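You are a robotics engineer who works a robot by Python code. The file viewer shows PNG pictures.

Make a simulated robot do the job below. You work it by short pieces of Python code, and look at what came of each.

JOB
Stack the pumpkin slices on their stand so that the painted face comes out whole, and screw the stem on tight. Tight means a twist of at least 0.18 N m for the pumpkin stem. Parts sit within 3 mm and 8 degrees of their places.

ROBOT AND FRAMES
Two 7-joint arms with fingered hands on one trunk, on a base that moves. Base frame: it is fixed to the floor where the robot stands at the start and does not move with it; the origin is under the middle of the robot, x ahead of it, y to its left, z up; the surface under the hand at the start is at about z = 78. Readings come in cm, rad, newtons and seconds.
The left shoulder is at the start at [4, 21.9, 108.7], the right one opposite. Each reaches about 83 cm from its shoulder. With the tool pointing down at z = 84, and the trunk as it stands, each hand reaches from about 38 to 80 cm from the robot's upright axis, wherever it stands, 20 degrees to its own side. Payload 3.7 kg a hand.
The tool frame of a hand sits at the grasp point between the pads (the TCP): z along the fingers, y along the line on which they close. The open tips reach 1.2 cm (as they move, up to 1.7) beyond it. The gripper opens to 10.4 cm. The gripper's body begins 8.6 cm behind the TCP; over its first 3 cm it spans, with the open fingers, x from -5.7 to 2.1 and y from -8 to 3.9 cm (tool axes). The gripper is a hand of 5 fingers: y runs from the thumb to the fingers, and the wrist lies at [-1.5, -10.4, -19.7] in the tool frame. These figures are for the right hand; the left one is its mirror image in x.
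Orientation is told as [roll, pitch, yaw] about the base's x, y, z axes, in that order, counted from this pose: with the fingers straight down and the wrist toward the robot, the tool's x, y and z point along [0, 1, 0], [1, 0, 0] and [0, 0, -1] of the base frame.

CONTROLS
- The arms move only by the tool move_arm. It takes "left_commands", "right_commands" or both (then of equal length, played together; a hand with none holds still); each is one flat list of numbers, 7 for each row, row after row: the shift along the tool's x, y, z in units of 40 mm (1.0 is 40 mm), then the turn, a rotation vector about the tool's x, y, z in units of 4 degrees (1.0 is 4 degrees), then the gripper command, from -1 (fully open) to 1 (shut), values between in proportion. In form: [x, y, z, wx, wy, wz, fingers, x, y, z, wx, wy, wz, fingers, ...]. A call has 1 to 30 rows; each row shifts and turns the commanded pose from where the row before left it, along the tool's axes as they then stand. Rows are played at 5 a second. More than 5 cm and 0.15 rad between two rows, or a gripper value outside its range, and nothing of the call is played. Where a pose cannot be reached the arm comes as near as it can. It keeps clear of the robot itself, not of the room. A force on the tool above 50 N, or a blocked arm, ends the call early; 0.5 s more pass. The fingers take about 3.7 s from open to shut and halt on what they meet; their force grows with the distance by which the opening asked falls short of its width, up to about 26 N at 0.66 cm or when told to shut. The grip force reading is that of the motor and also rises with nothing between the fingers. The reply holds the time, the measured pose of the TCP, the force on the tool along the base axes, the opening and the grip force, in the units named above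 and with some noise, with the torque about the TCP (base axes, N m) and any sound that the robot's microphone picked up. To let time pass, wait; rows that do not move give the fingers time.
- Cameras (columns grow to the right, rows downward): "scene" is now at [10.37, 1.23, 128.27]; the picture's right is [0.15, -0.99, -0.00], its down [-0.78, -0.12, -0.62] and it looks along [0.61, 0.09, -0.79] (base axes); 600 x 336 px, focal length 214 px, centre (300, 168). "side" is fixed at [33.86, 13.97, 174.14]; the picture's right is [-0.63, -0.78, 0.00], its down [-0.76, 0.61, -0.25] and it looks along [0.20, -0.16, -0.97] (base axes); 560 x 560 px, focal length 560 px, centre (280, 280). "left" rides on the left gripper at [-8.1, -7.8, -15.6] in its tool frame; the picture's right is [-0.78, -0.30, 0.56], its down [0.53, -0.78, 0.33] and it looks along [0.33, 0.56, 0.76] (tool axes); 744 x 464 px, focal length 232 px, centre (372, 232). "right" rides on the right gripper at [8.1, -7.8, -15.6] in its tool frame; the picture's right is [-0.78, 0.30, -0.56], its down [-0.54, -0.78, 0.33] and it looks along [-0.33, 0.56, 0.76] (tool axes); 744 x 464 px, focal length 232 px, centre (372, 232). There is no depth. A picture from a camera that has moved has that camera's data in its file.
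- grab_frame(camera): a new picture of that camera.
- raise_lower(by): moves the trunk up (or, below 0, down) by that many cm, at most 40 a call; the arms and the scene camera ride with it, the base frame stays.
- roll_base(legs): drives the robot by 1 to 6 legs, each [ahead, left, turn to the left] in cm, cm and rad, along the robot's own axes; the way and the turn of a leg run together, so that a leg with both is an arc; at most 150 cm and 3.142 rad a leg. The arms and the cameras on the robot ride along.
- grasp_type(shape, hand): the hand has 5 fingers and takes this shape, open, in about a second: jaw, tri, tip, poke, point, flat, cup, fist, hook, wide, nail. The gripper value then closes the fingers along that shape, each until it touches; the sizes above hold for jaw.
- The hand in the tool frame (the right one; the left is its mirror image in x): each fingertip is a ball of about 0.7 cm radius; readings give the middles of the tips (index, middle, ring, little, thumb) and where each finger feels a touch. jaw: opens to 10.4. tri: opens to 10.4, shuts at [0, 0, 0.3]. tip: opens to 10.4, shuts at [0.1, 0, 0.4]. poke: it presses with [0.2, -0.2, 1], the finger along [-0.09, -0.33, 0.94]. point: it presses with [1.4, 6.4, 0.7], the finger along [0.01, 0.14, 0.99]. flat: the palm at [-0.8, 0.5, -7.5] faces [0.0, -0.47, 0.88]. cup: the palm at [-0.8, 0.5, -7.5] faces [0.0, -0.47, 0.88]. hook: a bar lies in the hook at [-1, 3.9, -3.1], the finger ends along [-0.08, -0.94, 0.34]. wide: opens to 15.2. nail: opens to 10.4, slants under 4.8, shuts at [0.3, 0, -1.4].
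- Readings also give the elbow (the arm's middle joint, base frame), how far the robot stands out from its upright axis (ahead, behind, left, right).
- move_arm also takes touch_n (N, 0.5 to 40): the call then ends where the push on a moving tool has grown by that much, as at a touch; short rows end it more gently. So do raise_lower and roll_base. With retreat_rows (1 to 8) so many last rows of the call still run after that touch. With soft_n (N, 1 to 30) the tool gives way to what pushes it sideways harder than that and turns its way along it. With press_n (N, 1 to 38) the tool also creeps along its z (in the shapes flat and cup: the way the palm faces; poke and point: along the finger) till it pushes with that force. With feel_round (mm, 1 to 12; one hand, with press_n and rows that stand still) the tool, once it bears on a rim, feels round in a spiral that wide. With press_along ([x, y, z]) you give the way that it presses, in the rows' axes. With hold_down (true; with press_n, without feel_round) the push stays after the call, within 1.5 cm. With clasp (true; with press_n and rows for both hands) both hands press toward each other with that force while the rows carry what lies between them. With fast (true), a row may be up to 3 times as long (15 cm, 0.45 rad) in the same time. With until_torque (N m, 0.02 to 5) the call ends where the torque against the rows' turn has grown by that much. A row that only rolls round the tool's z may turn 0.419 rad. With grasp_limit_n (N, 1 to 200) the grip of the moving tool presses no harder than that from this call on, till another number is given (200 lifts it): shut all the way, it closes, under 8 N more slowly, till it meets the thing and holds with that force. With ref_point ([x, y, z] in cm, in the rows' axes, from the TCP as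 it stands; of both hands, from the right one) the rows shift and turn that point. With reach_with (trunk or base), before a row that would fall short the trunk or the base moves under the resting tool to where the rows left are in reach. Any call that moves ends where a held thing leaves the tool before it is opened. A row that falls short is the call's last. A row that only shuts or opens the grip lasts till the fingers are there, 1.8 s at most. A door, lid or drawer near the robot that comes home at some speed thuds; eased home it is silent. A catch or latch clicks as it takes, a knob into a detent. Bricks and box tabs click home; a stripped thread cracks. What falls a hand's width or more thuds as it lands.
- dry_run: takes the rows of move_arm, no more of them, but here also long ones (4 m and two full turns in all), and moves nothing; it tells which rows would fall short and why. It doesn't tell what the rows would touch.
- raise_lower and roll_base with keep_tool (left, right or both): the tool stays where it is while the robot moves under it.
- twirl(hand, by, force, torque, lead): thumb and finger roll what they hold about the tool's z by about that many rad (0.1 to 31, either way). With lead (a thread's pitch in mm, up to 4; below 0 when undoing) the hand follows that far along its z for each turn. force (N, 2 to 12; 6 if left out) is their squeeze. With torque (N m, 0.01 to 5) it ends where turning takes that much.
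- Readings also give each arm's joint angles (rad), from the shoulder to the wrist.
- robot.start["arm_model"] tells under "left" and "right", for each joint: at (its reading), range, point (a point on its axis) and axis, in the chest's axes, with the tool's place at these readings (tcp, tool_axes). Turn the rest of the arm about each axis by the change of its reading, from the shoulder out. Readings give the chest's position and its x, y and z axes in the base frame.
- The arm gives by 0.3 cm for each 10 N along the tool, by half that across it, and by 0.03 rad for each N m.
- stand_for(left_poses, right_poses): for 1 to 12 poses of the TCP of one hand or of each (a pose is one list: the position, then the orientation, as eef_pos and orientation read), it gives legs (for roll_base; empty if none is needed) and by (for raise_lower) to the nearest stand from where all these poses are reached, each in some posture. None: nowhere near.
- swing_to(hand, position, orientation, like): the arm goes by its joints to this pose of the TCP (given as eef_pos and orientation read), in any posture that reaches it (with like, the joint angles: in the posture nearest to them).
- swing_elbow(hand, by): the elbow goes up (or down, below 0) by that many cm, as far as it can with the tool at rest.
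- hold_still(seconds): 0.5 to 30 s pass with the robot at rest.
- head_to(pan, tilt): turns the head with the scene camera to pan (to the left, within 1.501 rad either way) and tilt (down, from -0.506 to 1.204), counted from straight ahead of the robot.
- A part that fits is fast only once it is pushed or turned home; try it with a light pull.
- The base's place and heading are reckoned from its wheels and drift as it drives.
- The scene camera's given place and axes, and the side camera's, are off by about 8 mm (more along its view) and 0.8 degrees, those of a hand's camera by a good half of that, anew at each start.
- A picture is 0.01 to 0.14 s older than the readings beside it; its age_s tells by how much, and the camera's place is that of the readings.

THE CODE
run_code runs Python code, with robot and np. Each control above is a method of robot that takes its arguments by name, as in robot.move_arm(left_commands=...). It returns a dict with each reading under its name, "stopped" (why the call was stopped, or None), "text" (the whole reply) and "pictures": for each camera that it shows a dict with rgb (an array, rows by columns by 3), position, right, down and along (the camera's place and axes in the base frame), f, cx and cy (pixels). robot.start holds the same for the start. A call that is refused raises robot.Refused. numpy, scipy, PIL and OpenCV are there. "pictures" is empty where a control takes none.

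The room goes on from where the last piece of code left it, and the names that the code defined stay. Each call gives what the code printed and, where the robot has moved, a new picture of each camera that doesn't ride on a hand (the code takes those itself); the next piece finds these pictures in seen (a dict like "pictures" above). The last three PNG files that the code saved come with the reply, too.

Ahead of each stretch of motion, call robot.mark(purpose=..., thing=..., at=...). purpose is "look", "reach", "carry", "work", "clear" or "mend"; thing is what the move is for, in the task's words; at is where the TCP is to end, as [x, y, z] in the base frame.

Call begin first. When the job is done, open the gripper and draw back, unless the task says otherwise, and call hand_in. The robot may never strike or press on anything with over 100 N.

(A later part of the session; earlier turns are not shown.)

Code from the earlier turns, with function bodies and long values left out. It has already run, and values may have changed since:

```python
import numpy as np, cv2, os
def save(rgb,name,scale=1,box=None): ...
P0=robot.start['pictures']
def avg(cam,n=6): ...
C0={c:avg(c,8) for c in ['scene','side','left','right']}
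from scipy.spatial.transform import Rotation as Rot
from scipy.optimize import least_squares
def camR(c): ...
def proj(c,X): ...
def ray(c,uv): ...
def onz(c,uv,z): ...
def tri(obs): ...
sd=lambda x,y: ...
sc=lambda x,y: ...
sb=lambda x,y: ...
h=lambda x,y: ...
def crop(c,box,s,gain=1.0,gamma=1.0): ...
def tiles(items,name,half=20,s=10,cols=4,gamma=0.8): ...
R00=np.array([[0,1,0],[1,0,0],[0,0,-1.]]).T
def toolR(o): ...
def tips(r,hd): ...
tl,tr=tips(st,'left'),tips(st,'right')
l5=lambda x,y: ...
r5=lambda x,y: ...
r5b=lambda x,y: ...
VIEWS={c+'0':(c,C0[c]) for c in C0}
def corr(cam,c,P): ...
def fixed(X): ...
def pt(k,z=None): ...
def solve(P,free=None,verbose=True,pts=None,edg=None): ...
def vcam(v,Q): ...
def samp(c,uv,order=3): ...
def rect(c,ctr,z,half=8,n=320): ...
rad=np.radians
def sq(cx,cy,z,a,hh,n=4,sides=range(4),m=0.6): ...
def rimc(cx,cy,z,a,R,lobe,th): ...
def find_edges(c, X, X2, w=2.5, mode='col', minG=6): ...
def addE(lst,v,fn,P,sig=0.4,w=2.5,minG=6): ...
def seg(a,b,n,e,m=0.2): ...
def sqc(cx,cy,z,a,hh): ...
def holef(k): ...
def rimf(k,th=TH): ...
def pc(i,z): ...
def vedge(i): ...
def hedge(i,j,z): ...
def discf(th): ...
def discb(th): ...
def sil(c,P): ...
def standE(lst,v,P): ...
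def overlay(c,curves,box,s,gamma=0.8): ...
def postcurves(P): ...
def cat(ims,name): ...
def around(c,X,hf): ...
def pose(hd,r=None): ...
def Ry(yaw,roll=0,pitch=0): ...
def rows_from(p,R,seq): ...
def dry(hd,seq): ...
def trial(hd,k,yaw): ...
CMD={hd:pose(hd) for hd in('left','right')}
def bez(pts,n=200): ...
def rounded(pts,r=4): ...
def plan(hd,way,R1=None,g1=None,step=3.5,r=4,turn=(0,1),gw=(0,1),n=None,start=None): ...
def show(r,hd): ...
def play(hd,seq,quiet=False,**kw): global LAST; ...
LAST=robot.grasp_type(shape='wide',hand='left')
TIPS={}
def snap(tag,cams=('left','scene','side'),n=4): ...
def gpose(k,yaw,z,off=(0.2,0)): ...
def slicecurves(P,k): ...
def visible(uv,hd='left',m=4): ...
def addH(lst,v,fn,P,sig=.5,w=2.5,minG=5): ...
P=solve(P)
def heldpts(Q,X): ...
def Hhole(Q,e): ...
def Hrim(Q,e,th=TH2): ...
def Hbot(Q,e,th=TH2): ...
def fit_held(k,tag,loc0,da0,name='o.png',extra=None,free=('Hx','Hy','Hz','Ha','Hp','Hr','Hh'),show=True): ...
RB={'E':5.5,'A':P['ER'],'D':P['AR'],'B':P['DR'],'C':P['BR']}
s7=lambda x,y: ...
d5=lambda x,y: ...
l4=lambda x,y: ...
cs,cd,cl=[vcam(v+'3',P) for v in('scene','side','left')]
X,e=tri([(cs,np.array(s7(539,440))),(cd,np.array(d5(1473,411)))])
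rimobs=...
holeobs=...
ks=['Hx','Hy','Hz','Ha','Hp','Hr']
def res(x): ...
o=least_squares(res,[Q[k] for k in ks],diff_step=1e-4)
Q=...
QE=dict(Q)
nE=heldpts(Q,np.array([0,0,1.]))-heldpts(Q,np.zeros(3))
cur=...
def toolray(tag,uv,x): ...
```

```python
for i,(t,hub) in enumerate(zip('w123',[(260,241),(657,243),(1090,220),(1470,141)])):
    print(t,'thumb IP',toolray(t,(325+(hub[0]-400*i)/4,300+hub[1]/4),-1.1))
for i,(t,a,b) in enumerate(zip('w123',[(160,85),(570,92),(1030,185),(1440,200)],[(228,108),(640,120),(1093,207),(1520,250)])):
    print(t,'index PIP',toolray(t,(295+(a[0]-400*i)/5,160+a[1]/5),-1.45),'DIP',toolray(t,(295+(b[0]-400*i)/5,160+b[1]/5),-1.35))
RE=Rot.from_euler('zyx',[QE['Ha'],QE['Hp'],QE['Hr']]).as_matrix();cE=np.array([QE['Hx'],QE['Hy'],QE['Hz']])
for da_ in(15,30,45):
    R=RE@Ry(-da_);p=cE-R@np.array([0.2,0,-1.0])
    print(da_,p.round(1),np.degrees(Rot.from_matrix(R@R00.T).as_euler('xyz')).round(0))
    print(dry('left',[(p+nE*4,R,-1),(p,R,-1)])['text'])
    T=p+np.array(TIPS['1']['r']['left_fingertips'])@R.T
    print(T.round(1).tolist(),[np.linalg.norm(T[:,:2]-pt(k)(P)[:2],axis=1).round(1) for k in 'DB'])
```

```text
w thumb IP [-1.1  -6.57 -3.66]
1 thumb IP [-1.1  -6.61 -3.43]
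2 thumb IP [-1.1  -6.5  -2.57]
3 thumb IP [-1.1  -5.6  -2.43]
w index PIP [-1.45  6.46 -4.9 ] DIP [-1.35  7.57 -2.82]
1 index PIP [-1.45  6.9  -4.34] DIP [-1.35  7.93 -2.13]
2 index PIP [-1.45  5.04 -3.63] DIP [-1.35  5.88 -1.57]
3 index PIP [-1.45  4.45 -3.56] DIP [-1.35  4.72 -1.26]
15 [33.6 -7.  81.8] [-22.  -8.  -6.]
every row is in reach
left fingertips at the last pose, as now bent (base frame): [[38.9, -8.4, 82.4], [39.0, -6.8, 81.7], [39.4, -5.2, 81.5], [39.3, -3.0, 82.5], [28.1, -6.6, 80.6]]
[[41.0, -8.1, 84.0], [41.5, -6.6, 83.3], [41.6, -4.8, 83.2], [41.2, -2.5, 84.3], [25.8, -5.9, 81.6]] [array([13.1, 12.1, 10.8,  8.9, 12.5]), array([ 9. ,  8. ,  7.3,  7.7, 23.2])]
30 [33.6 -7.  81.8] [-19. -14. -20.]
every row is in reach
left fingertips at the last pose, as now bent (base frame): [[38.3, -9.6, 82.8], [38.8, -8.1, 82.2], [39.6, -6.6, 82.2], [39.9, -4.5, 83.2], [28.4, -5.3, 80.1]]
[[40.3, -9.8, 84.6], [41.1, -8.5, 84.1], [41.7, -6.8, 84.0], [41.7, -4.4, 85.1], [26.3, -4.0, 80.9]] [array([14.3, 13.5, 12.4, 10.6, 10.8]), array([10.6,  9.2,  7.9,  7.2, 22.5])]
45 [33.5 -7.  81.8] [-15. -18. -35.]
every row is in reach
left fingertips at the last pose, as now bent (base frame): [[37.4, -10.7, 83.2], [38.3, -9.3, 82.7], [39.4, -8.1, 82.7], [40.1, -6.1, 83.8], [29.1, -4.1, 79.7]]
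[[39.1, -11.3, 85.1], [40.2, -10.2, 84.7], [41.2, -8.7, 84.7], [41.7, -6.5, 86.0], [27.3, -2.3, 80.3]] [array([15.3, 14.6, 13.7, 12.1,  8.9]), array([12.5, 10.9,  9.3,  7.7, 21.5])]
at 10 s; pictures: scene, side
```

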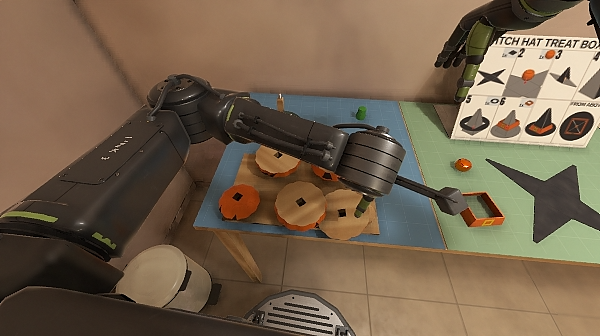

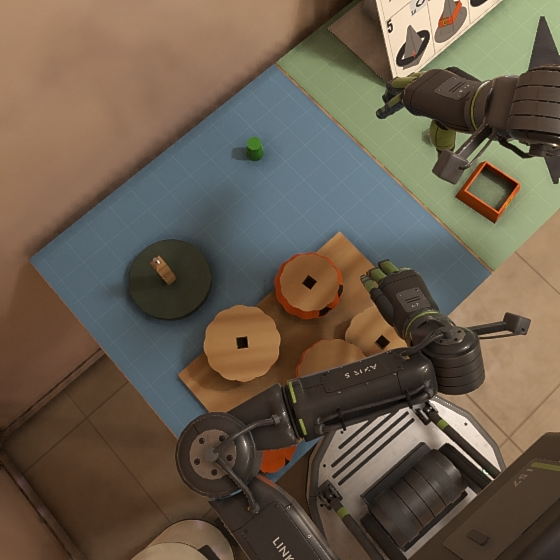

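```python
def campose_to_tcp(hd):
    c=avg(hd,3);c0=C0[hd];p0,R0=pose(hd,robot.start)
    R=camR(c)@camR(c0).T@R0;return c['position']-R@(R0.T@(c0['position']-p0)),R
print(campose_to_tcp('left')[0],CMD['left'][0])
CMD['left']=campose_to_tcp('left')
RX=lambda d:Rot.from_rotvec([rad(d),0,0]).as_matrix()
R=RE@Ry(-30)@RX(-1.5);p=cE-R@np.array([0.1,-0.1,-1.15])
T=p+np.array(TIPS['2']['r']['left_fingertips'])@R.T;print('tips under top',((cE-T)@nE).round(2))
robot.mark(purpose='mend',thing='bottom pumpkin slice',at=list(p))
seq=plan('left',[p+nE*5,p+nE*1.5],R,-0.86,r=2,turn=(0,.7),gw=(0,.02),n=11)
r=play('left',seq)
snap('4',('left',));pE,RgE=p,R
cur=[Hrim(QE,0,np.linspace(0,6.29,145)),heldpts(QE,sqc(0,0,0,0,.9)[[0,1,2,3,0]])]
p_,R_=pose('left');print('disc in tool',R_.T@(cE-p_),R_.T@nE)
overlay(vcam('left4',P),cur+[x[None] for x in TIPS['4']['left']],(230,130,490,464),4).save('o.png')
```

```text
[ 36.03950543 -10.93823723  88.45974345] [ 36.26 -11.04  88.56]
tips under top [ 1.09  1.29  1.03 -0.72  1.04]
aim [33.62 -6.47 83.06] stopped: None
t: 12.8
left_eef_pos: [33.77, -6.55, 83.05]
left_orientation: [-0.337, -0.262, -0.354]
left_contact_force: [0.5, -0.2, -0.1]
left_torque: [0.01, 0.01, 0.01]
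left_finger_gap: 14.05
left_grasp_force: 0.1
left_shape: wide
left_fingertips: [[-0.63, 7.68, -0.9], [1.07, 7.81, -0.79], [2.76, 7.81, -1.19], [4.43, 7.28, -3.32], [0.01, -7.93, -0.94]]
left_joint angles: [1.173, 0.456, -1.691, 2.375, 0.183, -1.34, 1.735]
left_elbow: [31.1, 34.41, 97.17]
left joints allow a turn about the tool's z of: [4.189, -1.396]
trunk travel left (down, up): [-32.5, 14.7]
chest position: [0.09, -0.07, 108.69]
disc in tool [ 0.1054417  -0.29846863  0.29151197] [-0.00418402  0.02533172 -0.99967034]
at 13 s; pictures: scene, side, o.png
```

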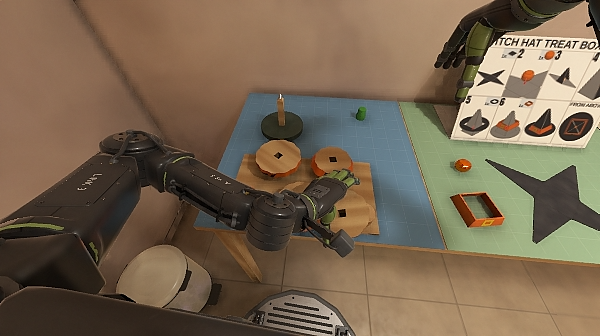

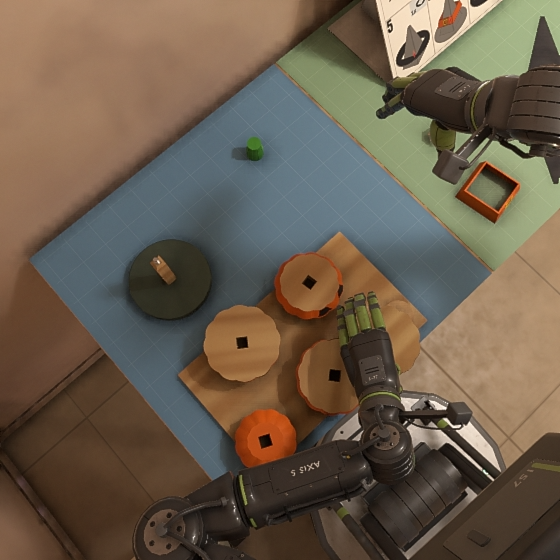

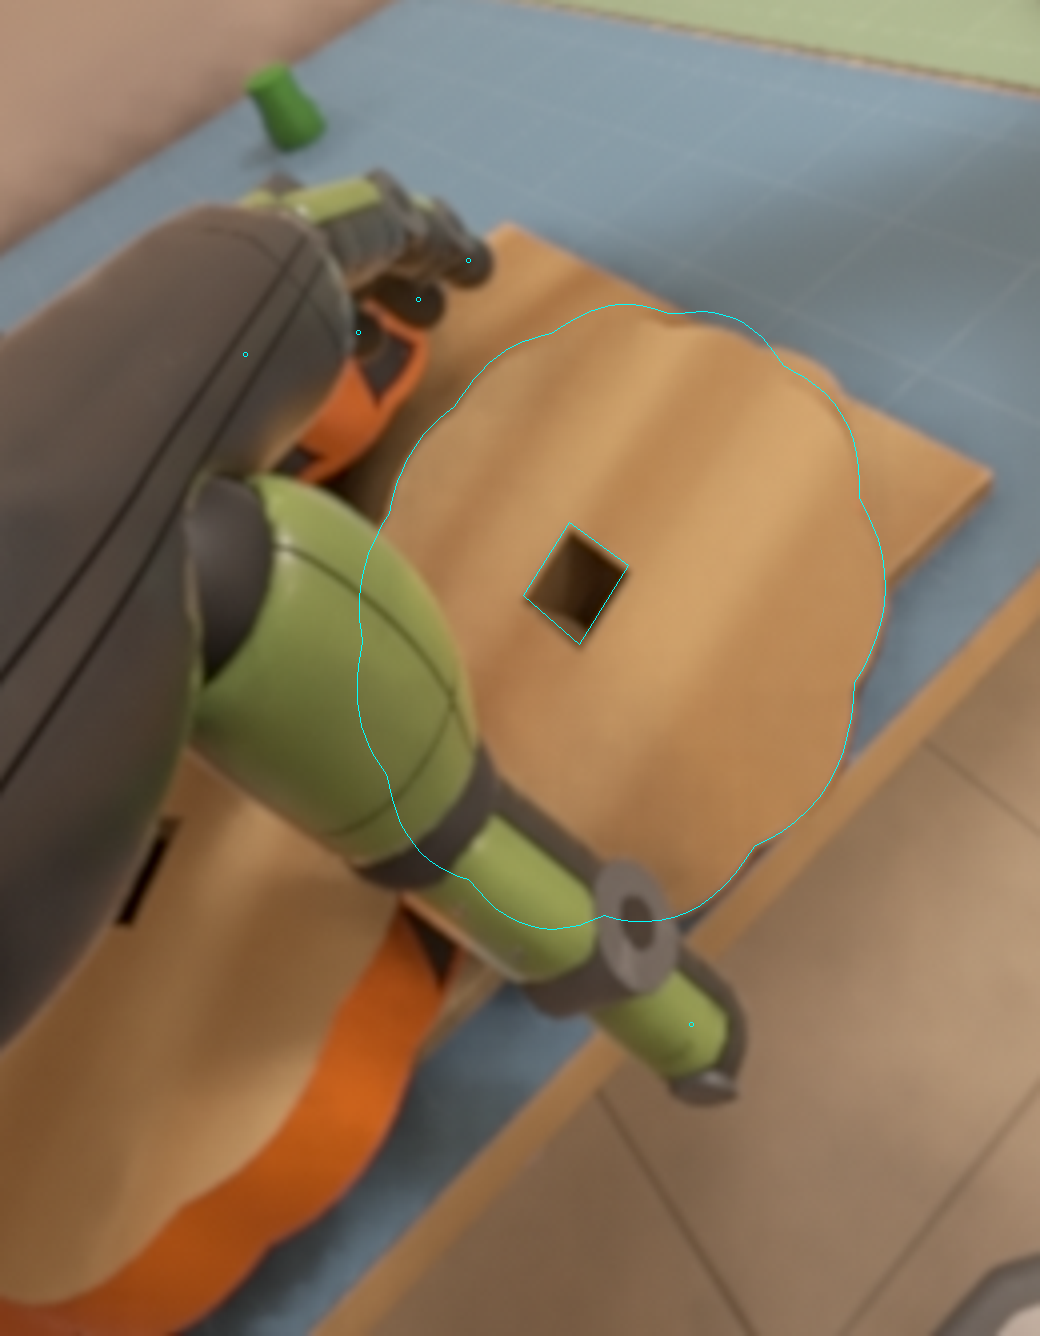

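```python
def tcp_of(v):
    hd,c=VIEWS[v];c0=C0[hd];p0,R0=pose(hd,robot.start)
    R=camR(c)@camR(c0).T@R0;return c['position']-R@(R0.T@(c0['position']-p0)),R
for t in '1234': print(t,tcp_of('left'+t)[0].round(2),TIPS[t]['r']['left_eef_pos'])
def HR(Q): return Rot.from_euler('zyx',[Q['Ha'],Q['Hp'],Q['Hr']]).as_matrix()
def HC(Q): return np.array([Q['Hx'],Q['Hy'],Q['Hz']])
def fit_held(k,tag,inh,name='o.png',extra=None,free=('Hx','Hy','Hz','Ha','Hp','Hr','Hh'),ws=(7,4,2.5,2)):
    v='left'+tag;p,R=tcp_of(v);X=p+R@np.array(inh[0]);e=Rot.from_matrix(R@inh[1]).as_euler('zyx')
    Q=dict(P);Q.update(Hx=X[0],Hy=X[1],Hz=X[2],Ha=e[0],Hp=e[1],Hr=e[2],HR=P[k+'R'],Hh=0.91,HRb=RB[k])
    for w in ws:
        L=[];addH(L,v,Hhole,Q,.3,w);addH(L,v,Hrim,Q,.5,w,3 if k!='C' else 1.5)
        if extra: extra(L,v,Q,w)
        Q=solve(Q,list(free),w==ws[-1],[],L)
    loc=R.T@(HC(Q)-p);Rl=R.T@HR(Q);bot=heldpts(Q,np.array([0,0,-2.]))
    print('tcp',p.round(2),'top centre in tool',loc.round(2),'rel yaw,pitch,roll',np.degrees(Rot.from_matrix(R00@Rl).as_euler('zyx')).round(1),'world',np.degrees([Q['Ha'],Q['Hp'],Q['Hr']]).round(1),'bottom',bot.round(2))
    c=sqc(0,0,0,0,Q['Hh'])
    if name: overlay(vcam(v,Q),[heldpts(Q,c[[0,1,2,3,0]]),Hrim(Q,0,np.linspace(0,2*np.pi,145))]+postcurves(P)[-1:]+postcurves(P)[1:2],(270,170,470,390),4).save(name)
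    return Q,(loc,Rl)
Q2,inh2=fit_held('E','2',([.5,-.2,-.8],Ry(-45).T),None)
p_,R_=tcp_of('left4')
Q,inh=fit_held('E','4',(R_.T@(cE-p_),R_.T@RE),ws=(3,2))
```

```text
1 [ 34.94 -12.06  85.57] [35.08, -11.88, 85.53]
2 [ 34.82 -12.17  82.87] [34.99, -12.12, 82.81]
3 [ 36.04 -10.94  88.46] [36.26, -11.04, 88.56]
4 [33.61 -6.61 83.02] [33.77, -6.55, 83.05]
rms 0.7651192185162853 80
Hx=34.933±0.018, Hy=-11.490±0.008, Hz=83.562±0.028, Ha=0.416±0.005, Hp=0.008±0.005, Hr=0.003±0.005, Hh=0.907±0.006
tcp [ 34.82 -12.17  82.87] top centre in tool [ 0.67 -0.15 -0.69] rel yaw,pitch,roll [45.4  0.4  0.2] world [23.8  0.5  0.2] bottom [ 34.92 -11.48  81.56]
rms 0.7051357092140186 80
Hx=33.723±0.021, Hy=-6.437±0.009, Hz=82.325±0.030, Ha=0.114±0.006, Hp=-0.120±0.004, Hr=-0.357±0.006, Hh=0.899±0.006
tcp [33.61 -6.61 83.02] top centre in tool [ 0.42 -0.13  0.58] rel yaw,pitch,roll [30.2  1.   2.7] world [  6.6  -6.9 -20.5] bottom [33.96 -7.13 80.46]
at 13 s; pictures: o.png
```

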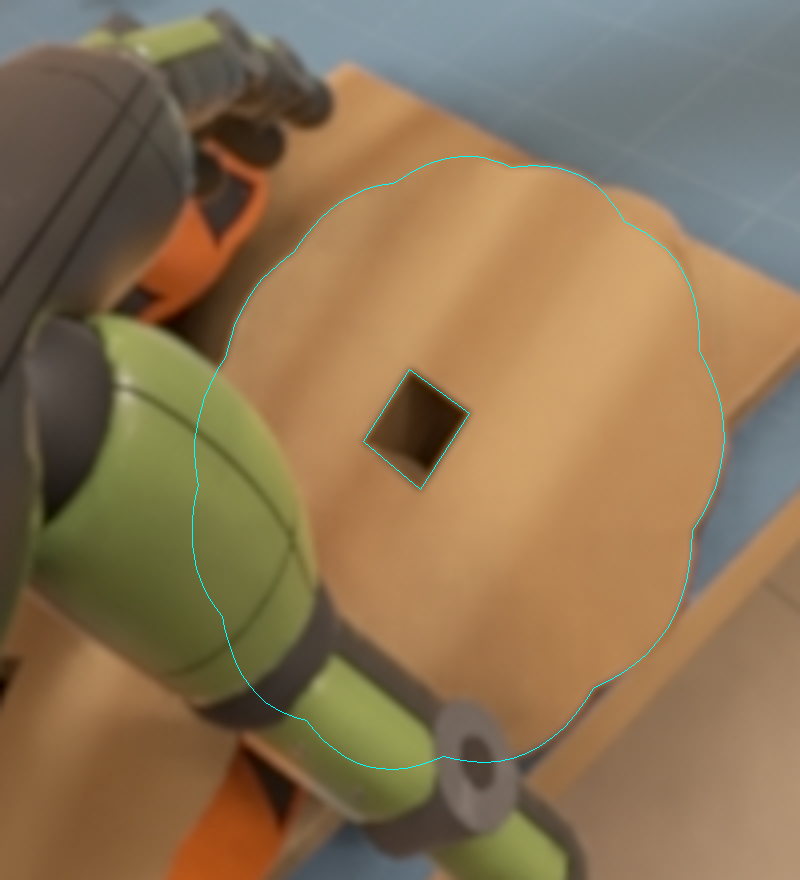

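```python
print(P0['left']['position'],C0['left']['position'],VIEWS['leftw'][1]['position'])
for v in VIEWS:
    if v.startswith(('scene','right')): print(v,VIEWS[v][1]['position'].round(2),VIEWS[v][1]['along'].round(4))
for i in range(4):
    g=robot.grab_frame(camera='left')['pictures']['left'];print(g['position'],g['along'])
print(LAST['pictures'].keys())
if 'left' in LAST['pictures']: print(LAST['pictures']['left']['position'],LAST['pictures']['left']['along'])
print(LAST['robot x, y, heading'],LAST['chest axes'])
print(robot.dry_run(left_commands=[0,0,0,0,0,0,-.86]))
print(TIPS['4']['left'].round(2), (CMD['left'][0]+np.array(LAST['left_fingertips'])@CMD['left'][1].T).round(2))
```

```text
[ 44.79  17.61 119.6 ] [ 44.79  17.61 119.6 ] [ 44.82  17.62 119.6 ]
scene0 [ 10.37   1.23 128.27] [ 0.6116  0.0918 -0.7858]
right0 [ 43.27 -13.62 122.94] [ 0.5557 -0.3334 -0.7616]
scenew [ 10.37   1.23 128.27] [ 0.6116  0.0918 -0.7858]
scene1 [ 10.35   1.02 128.27] [ 0.6117  0.0931 -0.7856]
scene3 [ 10.37   1.07 128.36] [ 0.6117  0.0928 -0.7856]
right3 [ 43.37 -13.56 122.99] [ 0.554  -0.3354 -0.762 ]
[21.57 -4.83 97.77] [ 0.7283 -0.1988 -0.6557]
[21.57 -4.83 97.77] [ 0.7283 -0.1988 -0.6557]
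[21.57 -4.83 97.77] [ 0.7283 -0.1988 -0.6557]
[21.57 -4.83 97.77] [ 0.7283 -0.1988 -0.6557]
dict_keys([])
[-0.1, 0.0, 0.001] [[1.0, 0.0, -0.0018], [0.0, 1.0, 0.0009], [0.0018, -0.0009, 1.0]]
{'stopped': None, 'text': 'every row is in reach\nleft fingertips at the last pose, as now bent (base frame): [[40.4, -9.3, 86.1], [41.2, -7.9, 85.5], [41.8, -6.3, 85.3], [41.8, -3.9, 86.6], [26.5, -3.6, 81.9]]', 'every row is in reach': '', 'left fingertips at the last pose, as now bent (base frame)': [[40.4, -9.3, 86.1], [41.2, -7.9, 85.5], [41.8, -6.3, 85.3], [41.8, -3.9, 86.6], [26.5, -3.6, 81.9]], 'pictures': {}}
[[40.37 -9.31 86.06]
 [41.19 -7.94 85.45]
 [41.83 -6.33 85.28]
 [41.79 -3.89 86.55]
 [26.48 -3.52 81.85]] [[40.24 -9.19 86.06]
 [41.05 -7.81 85.45]
 [41.68 -6.2  85.28]
 [41.62 -3.76 86.56]
 [26.31 -3.49 81.87]]
at 13 s; pictures: scene, side
```

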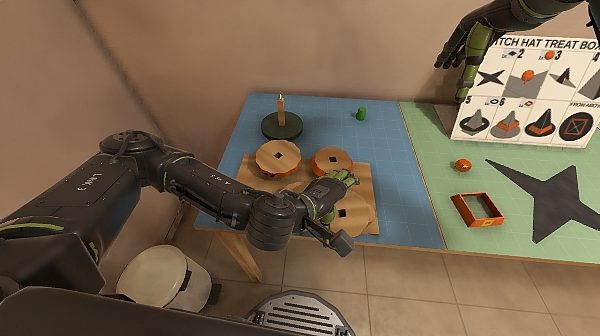

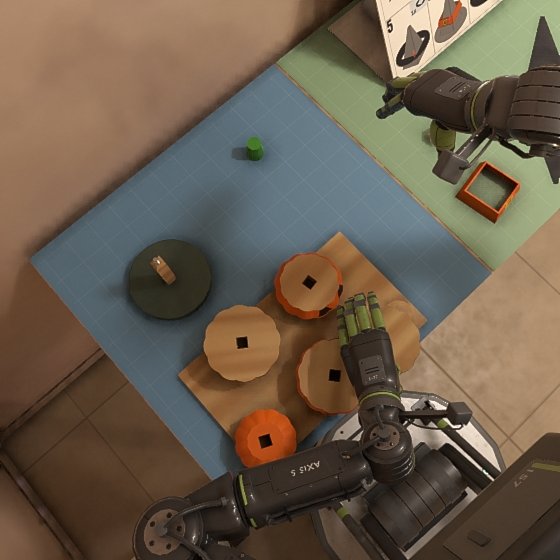

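```python
CMD['left']=(np.array([33.78,-6.56,83.05]),CMD['left'][1])
p,R=CMD['left'];p=p+R@np.array([0.28,-0.03,1.66]);R=R@Rot.from_rotvec(R00.T@rad([1.8,0,0])).as_matrix()
print('normal in tool',R.T@HR(Q)[:,2])
r=play('left',plan('left',[p],R,n=4),quiet=True,touch_n=4);print(r['stopped'],r['left_contact_force'])
if not r['stopped']:
    r=play('left',[(p,R,-0.40)]*3,grasp_limit_n=6)
snap('5',('left',))
Q,inh=fit_held('E','5',([0.1,-.1,-1.1],R.T@HR(Q)))
```

```text
normal in tool [-0.01321785  0.01693558 -0.99976921]
None [0.2, -0.5, 0.7]
aim [34.06 -6.96 81.44] stopped: None
t: 15.7
left_eef_pos: [34.09, -7.0, 81.54]
left_orientation: [-0.306, -0.269, -0.351]
left_contact_force: [1.4, 0.9, 2.1]
left_mean force: [0.41, 0.28, 0.86]
left_torque: [-0.07, 0.0, 0.03]
left_finger_gap: 11.77
left_grasp_force: 5.2
left_shape: wide
left_fingertips: [[-0.62, 6.4, -0.02], [1.14, 5.99, 0.34], [2.68, 5.52, 0.03], [4.34, 5.53, -1.74], [-0.06, -7.01, -0.43]]
left_touch: [[-0.67, 5.67, -0.91], -, -, -, [0.21, -6.16, -1.63]]
left_joint angles: [1.162, 0.424, -1.73, 2.332, 0.143, -1.353, 1.742]
left_elbow: [31.09, 33.52, 96.53]
left joints allow a turn about the tool's z of: [4.014, -1.396]
trunk travel left (down, up): [-32.5, 14.7]
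chest position: [0.09, -0.04, 108.65]
rms 1.4993701152973773 69
Hx=33.816±0.034, Hy=-6.398±0.009, Hz=82.555±0.038, Ha=0.127±0.008, Hp=-0.089±0.006, Hr=-0.383±0.011, Hh=0.896±0.007
tcp [34.01 -7.2  81.55] top centre in tool [ 0.33 -0.18 -1.24] rel yaw,pitch,roll [31.2  2.2 -1.2] world [  7.3  -5.1 -21.9] bottom [33.99 -7.14 80.71]
at 16 s; pictures: scene, side, o.png
```

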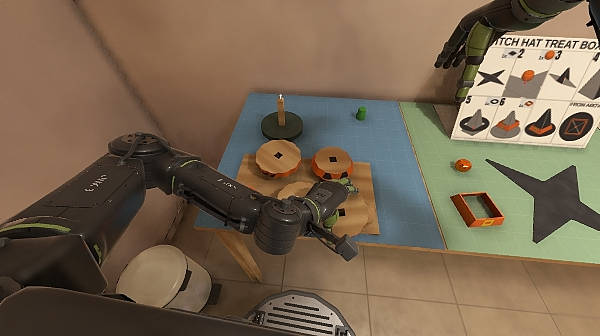

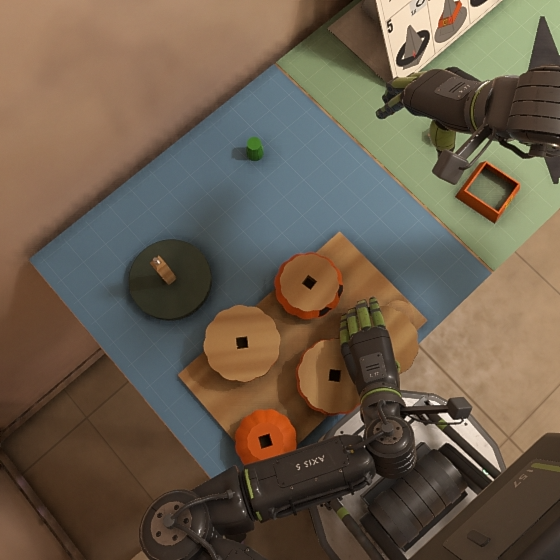

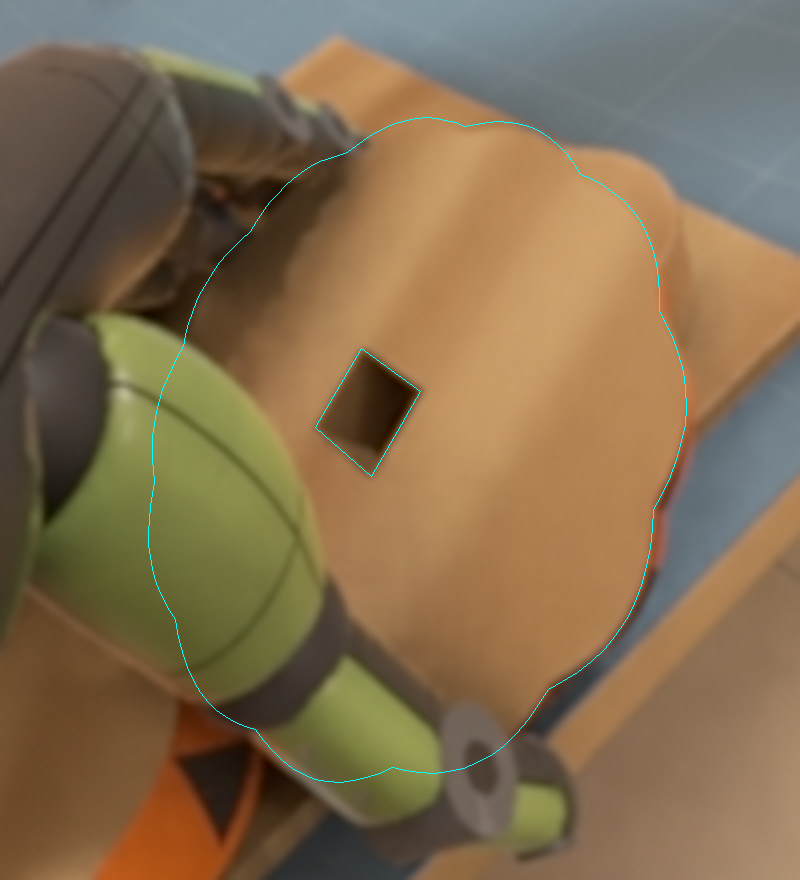

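```python
p,R=CMD['left']
r=play('left',[(p,R,1)]*4,grasp_limit_n=6)
snap('6',('left',))
Q,inh=fit_held('E','6',inh,ws=(2,1.5))
```

```text
aim [34.06 -6.96 81.44] stopped: None
t: 16.7
left_eef_pos: [34.08, -6.97, 81.53]
left_orientation: [-0.306, -0.269, -0.351]
left_contact_force: [0.5, 2.0, 1.6]
left_mean force: [0.57, 1.15, 2.01]
left_torque: [-0.05, -0.04, 0.04]
left_finger_gap: 11.69
left_grasp_force: 5.7
left_shape: wide
left_fingertips: [[-0.56, 6.55, 0.02], [1.09, 6.12, 0.41], [2.68, 5.52, 0.03], [4.34, 5.53, -1.74], [-0.08, -6.92, -0.34]]
left_touch: [[-0.66, 5.72, -0.87], -, -, -, [-0.02, -6.11, -1.69]]
left_joint angles: [1.162, 0.424, -1.73, 2.332, 0.141, -1.353, 1.742]
left_elbow: [31.07, 33.33, 96.45]
left joints allow a turn about the tool's z of: [4.014, -1.396]
trunk travel left (down, up): [-32.5, 14.7]
chest position: [0.24, -0.06, 108.75]
rms 0.6929219518569594 73
Hx=33.809±0.022, Hy=-6.406±0.008, Hz=82.539±0.026, Ha=0.151±0.005, Hp=-0.074±0.004, Hr=-0.343±0.005, Hh=0.898±0.006
tcp [34.   -7.17 81.54] top centre in tool [ 0.3  -0.16 -1.23] rel yaw,pitch,roll [32.3  3.9  0.5] world [  8.7  -4.2 -19.7] bottom [33.96 -7.08 80.66]
at 17 s; pictures: scene, side, o.png
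```

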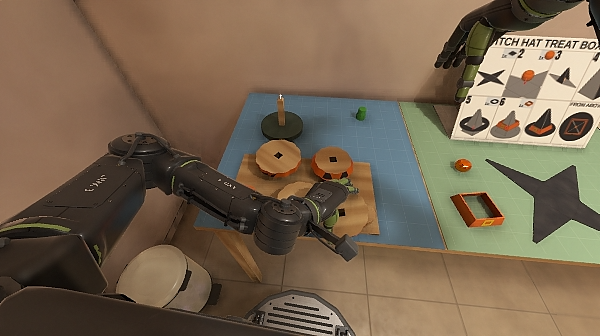

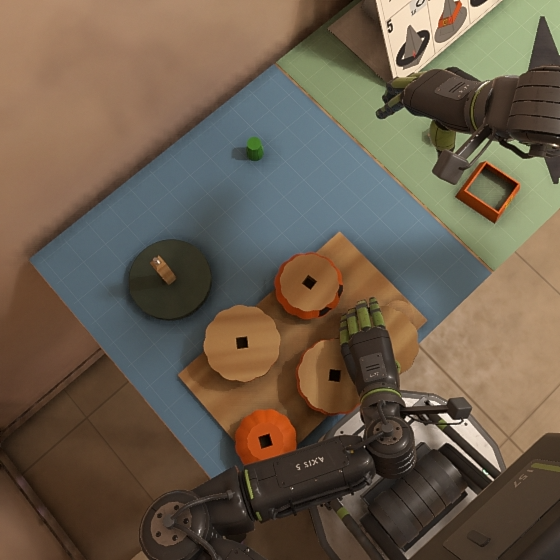

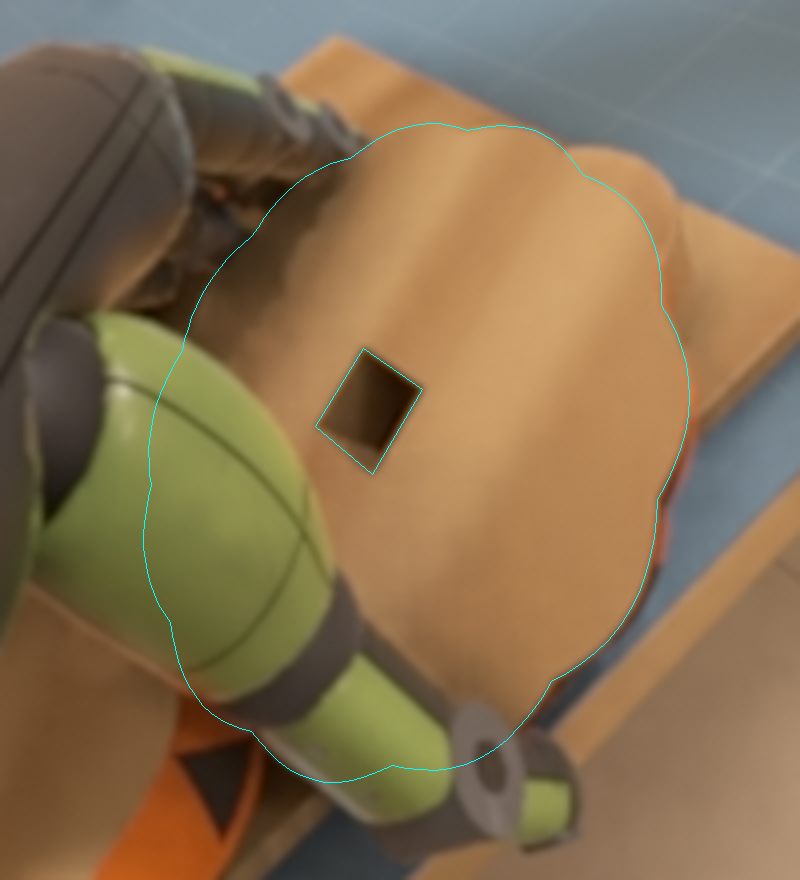

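```python
nE=np.array([-0.09,0.355,0.93]);nE/=np.linalg.norm(nE)
up=np.array([0,0,1.])-nE*nE[2];up/=np.linalg.norm(up);print(up)
p,R=CMD['left']
r=play('left',plan('left',[p+up*1.2+nE*0.25],n=5))
snap('7',('left',))
Q,inh=fit_held('E','7',inh,ws=(6,3,2,1.5))
```

```text
[ 0.2286559  -0.9019205   0.36640947]
aim [34.31 -7.95 82.11] stopped: None
t: 18.7
left_eef_pos: [34.34, -7.84, 82.11]
left_orientation: [-0.306, -0.269, -0.351]
left_contact_force: [-0.8, 2.7, 2.6]
left_torque: [-0.04, -0.06, 0.03]
left_finger_gap: 11.64
left_grasp_force: 6.4
left_shape: wide
left_fingertips: [[-0.66, 6.28, 0.09], [1.12, 5.97, 0.28], [2.68, 5.52, 0.03], [4.34, 5.53, -1.74], [-0.02, -6.92, -0.58]]
left_touch: [[-0.59, 5.67, -0.45], [1.09, 5.47, -0.1], [2.51, 5.1, -0.5], -, [-0.04, -6.2, -1.67]]
left_joint angles: [1.173, 0.391, -1.707, 2.316, 0.171, -1.37, 1.735]
left_elbow: [31.46, 32.08, 96.62]
left joints allow a turn about the tool's z of: [4.014, -1.396]
trunk travel left (down, up): [-32.5, 14.7]
chest position: [0.22, -0.07, 108.75]
rms 0.757235573812702 77
Hx=34.111±0.023, Hy=-7.138±0.007, Hz=83.012±0.027, Ha=0.156±0.006, Hp=-0.036±0.004, Hr=-0.325±0.005, Hh=0.901±0.006
tcp [34.31 -7.88 82.29] top centre in tool [ 0.35 -0.24 -0.96] rel yaw,pitch,roll [32.5  6.4  0.7] world [  8.9  -2.  -18.6] bottom [34.18 -7.78 81.12]
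at 19 s; pictures: scene, side, o.png
```

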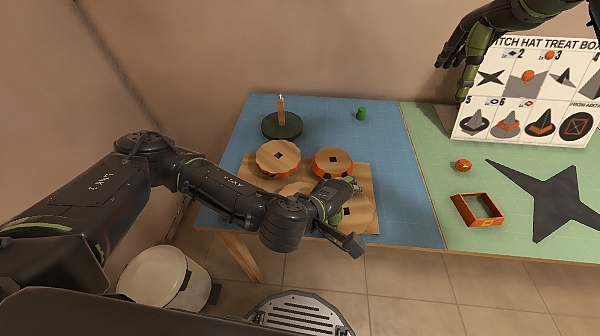

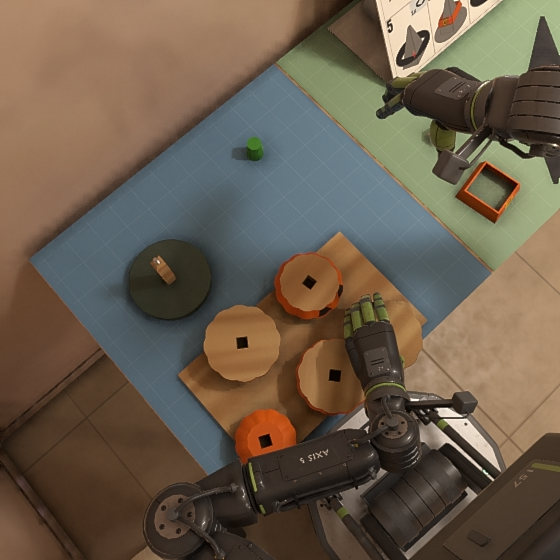

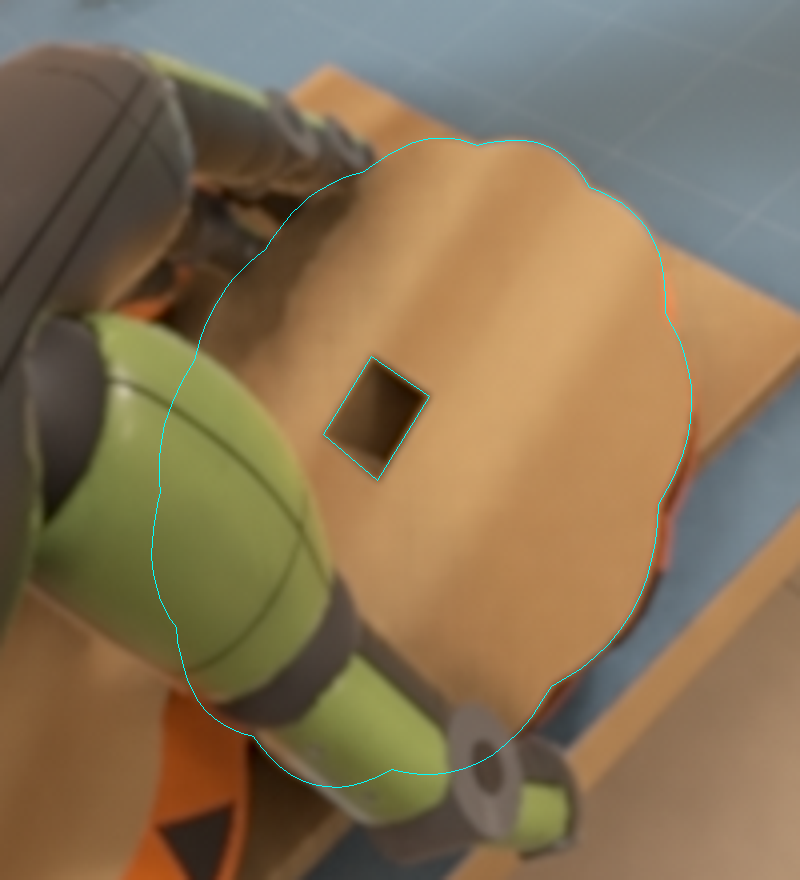

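```python
def rep(r,hd='left'):
    R=pose(hd,r)[1];f=r.get(hd+'_mean force',r[hd+'_contact_force'])
    print('t',r['t'],r['stopped'],'tcp',r[hd+'_eef_pos'],'F',f,'Ftool',(R.T@f).round(1),'Ttool',(R.T@r[hd+'_torque']).round(2),'gap',r[hd+'_finger_gap'],'grip',r[hd+'_grasp_force']);print('  tips',r[hd+'_fingertips']);print('  touch',r.get(hd+'_touch'))
    for l in r['text'].split('\n'):
        if 'sound' in l or 'heard' in l: print(l)
for i in range(2):
    LAST=robot.hold_still(seconds=0.6);rep(LAST)
snap('8',('left','right'))
Q,inh=fit_held('E','8',inh,ws=(3,2,1.5))
save(255*(VIEWS['right8'][1]['rgb']/255)**.7,'r.png',6,(0,250,260,464))
```

```text
t 19.3 None tcp [34.33, -7.84, 82.11] F [-0.32, 1.99, 1.84] Ftool [ 1.1 -0.5 -2.5] Ttool [-0.07 -0.03 -0.02] gap 11.64 grip 6.2
  tips [[-0.66, 6.28, 0.09], [1.12, 5.97, 0.28], [2.68, 5.52, 0.03], [4.34, 5.53, -1.74], [-0.02, -6.92, -0.58]]
  touch [[-0.58, 5.65, -0.4], [1.14, 5.49, -0.04], [2.45, 5.14, -0.56], None, [0.02, -6.23, -1.69]]
t 19.9 None tcp [34.31, -7.84, 82.07] F [0.06, 1.56, 2.19] Ftool [ 0.7  0.1 -2.6] Ttool [-0.04 -0.05  0.02] gap 11.72 grip 5.7
  tips [[-0.66, 6.28, 0.09], [1.12, 5.97, 0.28], [2.68, 5.52, 0.03], [4.34, 5.53, -1.74], [-0.02, -6.92, -0.58]]
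  touch [[-0.58, 5.59, -0.4], [1.1, 5.46, -0.11], [2.49, 5.05, -0.52], None, [0.03, -6.17, -1.66]]
rms 0.809020923047243 75
Hx=34.125±0.023, Hy=-7.133±0.008, Hz=82.965±0.028, Ha=0.154±0.006, Hp=-0.046±0.005, Hr=-0.332±0.006, Hh=0.898±0.006
tcp [34.29 -7.88 82.26] top centre in tool [ 0.38 -0.21 -0.94] rel yaw,pitch,roll [32.4  5.7  0.5] world [  8.8  -2.6 -19. ] bottom [34.22 -7.78 81.08]
at 20 s; pictures: scene, side, o.png, r.png
```

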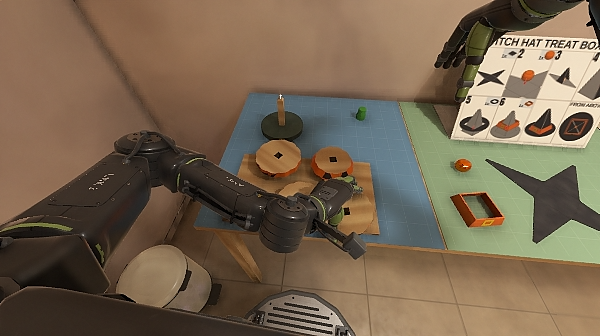

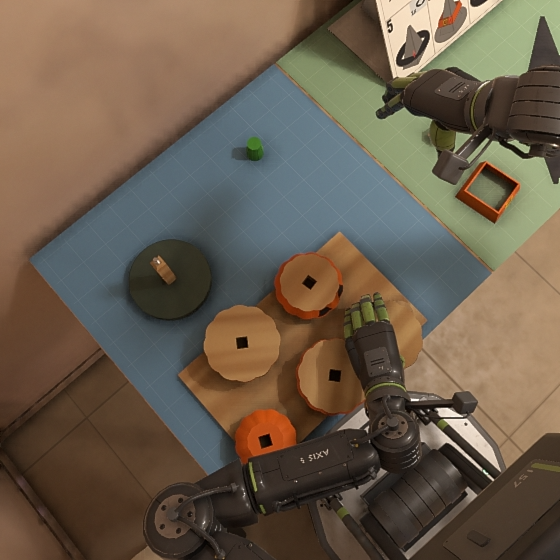

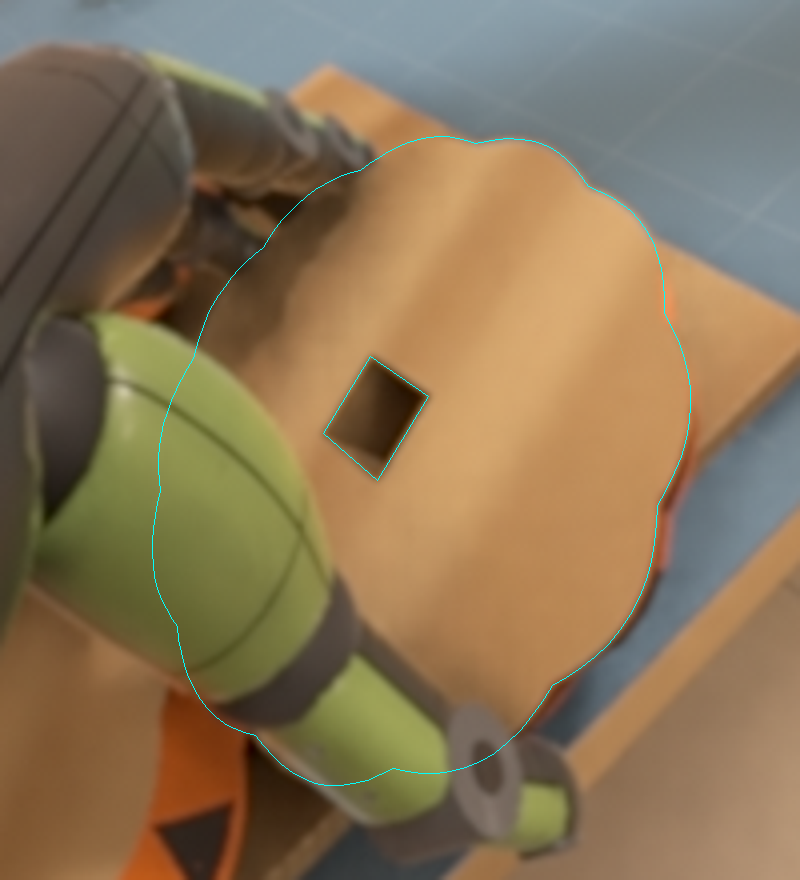

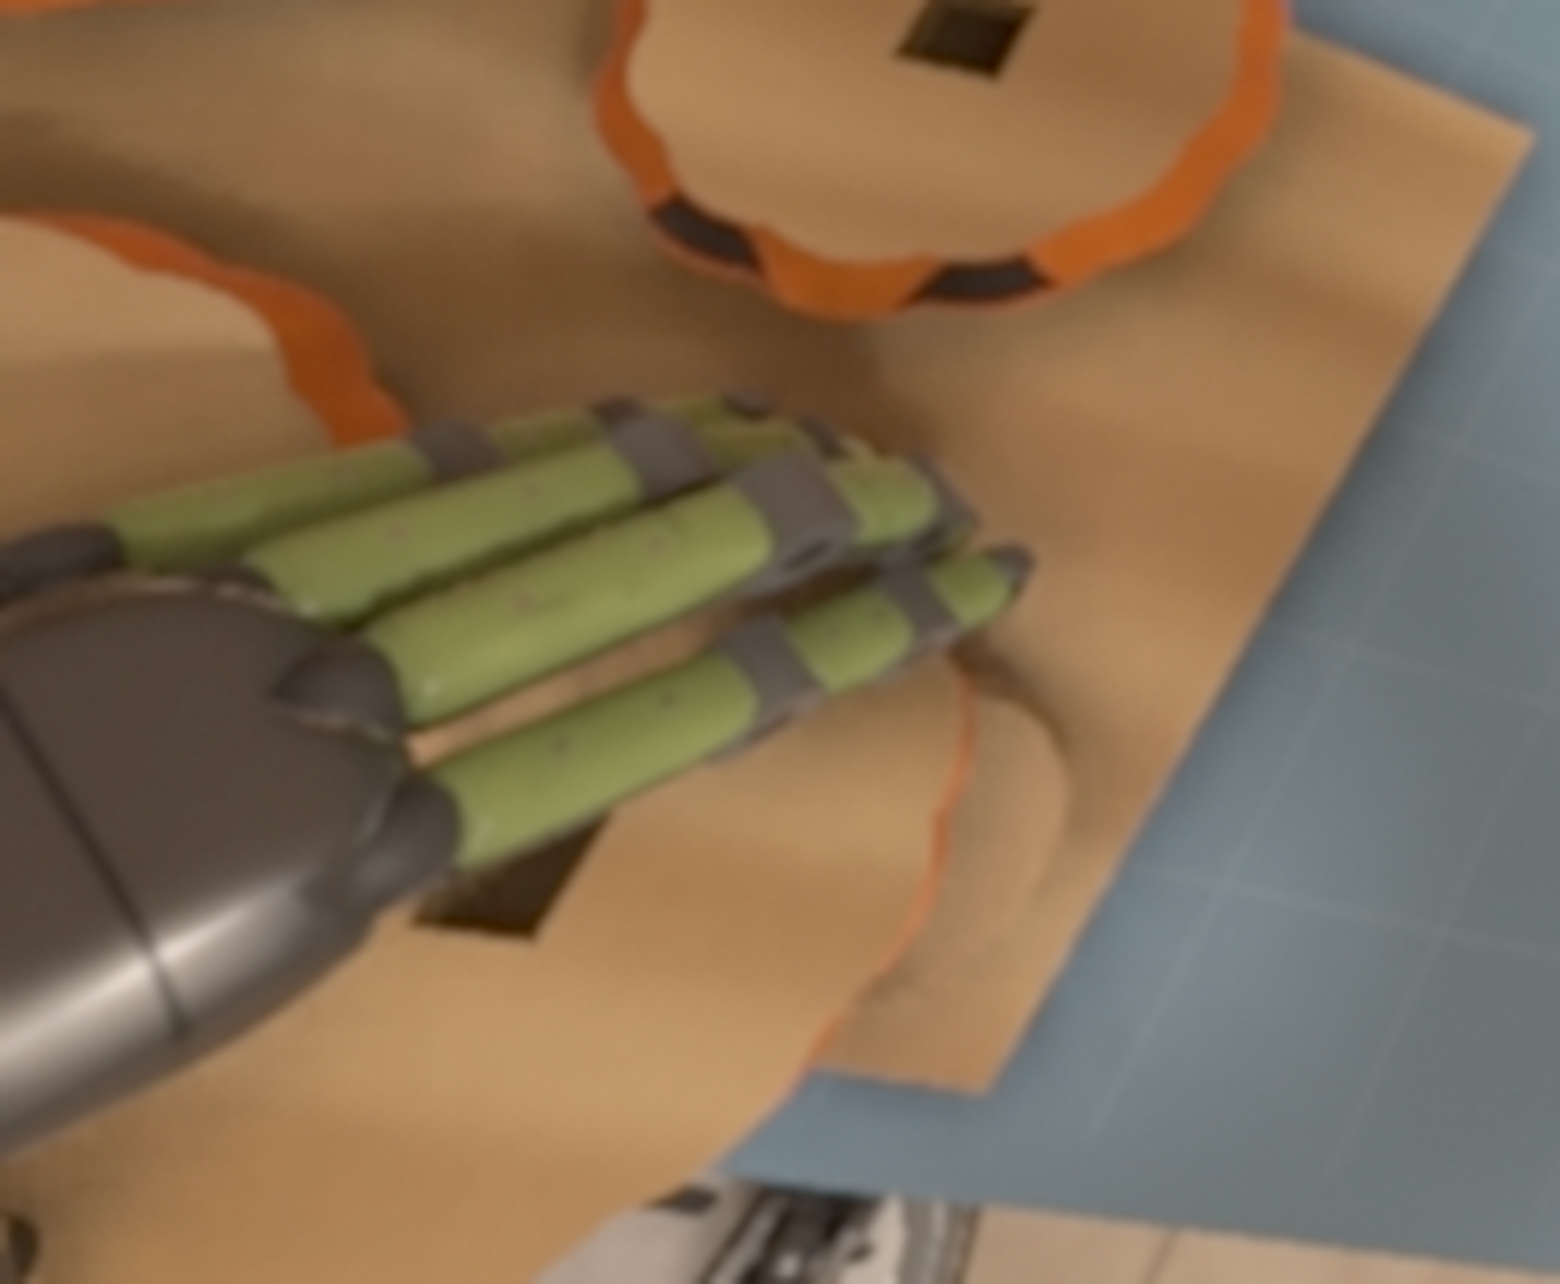

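```python
def toolray2(v,tag,uv,x):
    c=vcam(v,P);p,R=tcp_of('left'+tag);o=R.T@(c['position']-p);d=R.T@ray(c,uv);return (o+d*(x-o[0])/d[0]).round(2)
r6=lambda x,y:(x/6,250+y/6)
p_,R_=tcp_of('left8');print('right cam in tool',R_.T@(vcam('right8',P)['position']-p_))
for nm,uv,x in [('i tip',(1000,588),-.6),('i DIP',(905,610),-.6),('i PIP',(755,690),-.6),('i MCP',(390,850),-.6),('m DIP',(925,510),1.1),('m PIP',(785,520),1.1),('m MCP',(345,700),1.1)]:
    print(nm,toolray2('right8','8',r6(*uv),x))
T=p_+np.array(LAST['left_fingertips'])@R_.T
Tc=[p_+R_@np.array(t) for t in LAST['left_touch'] if t]
overlay(vcam('right8',P),[x[None] for x in list(T)+Tc]+[Hrim(Q,0,np.linspace(0,6.29,145)),Hbot(Q,0,np.linspace(0,6.29,145))],(90,300,200,464),9,0.55).save('r.png')
```

```text
right cam in tool [-12.95940524  20.03726346 -34.72112288]
i tip [-0.6   6.25  0.69]
i DIP [-0.6   5.92 -1.63]
i PIP [-0.6   4.37 -3.03]
i MCP [-0.6   2.23 -6.69]
m DIP [ 1.1   6.64 -0.74]
m PIP [ 1.1   6.44 -4.11]
m MCP [ 1.1   3.36 -7.8 ]
at 20 s; pictures: r.png
```

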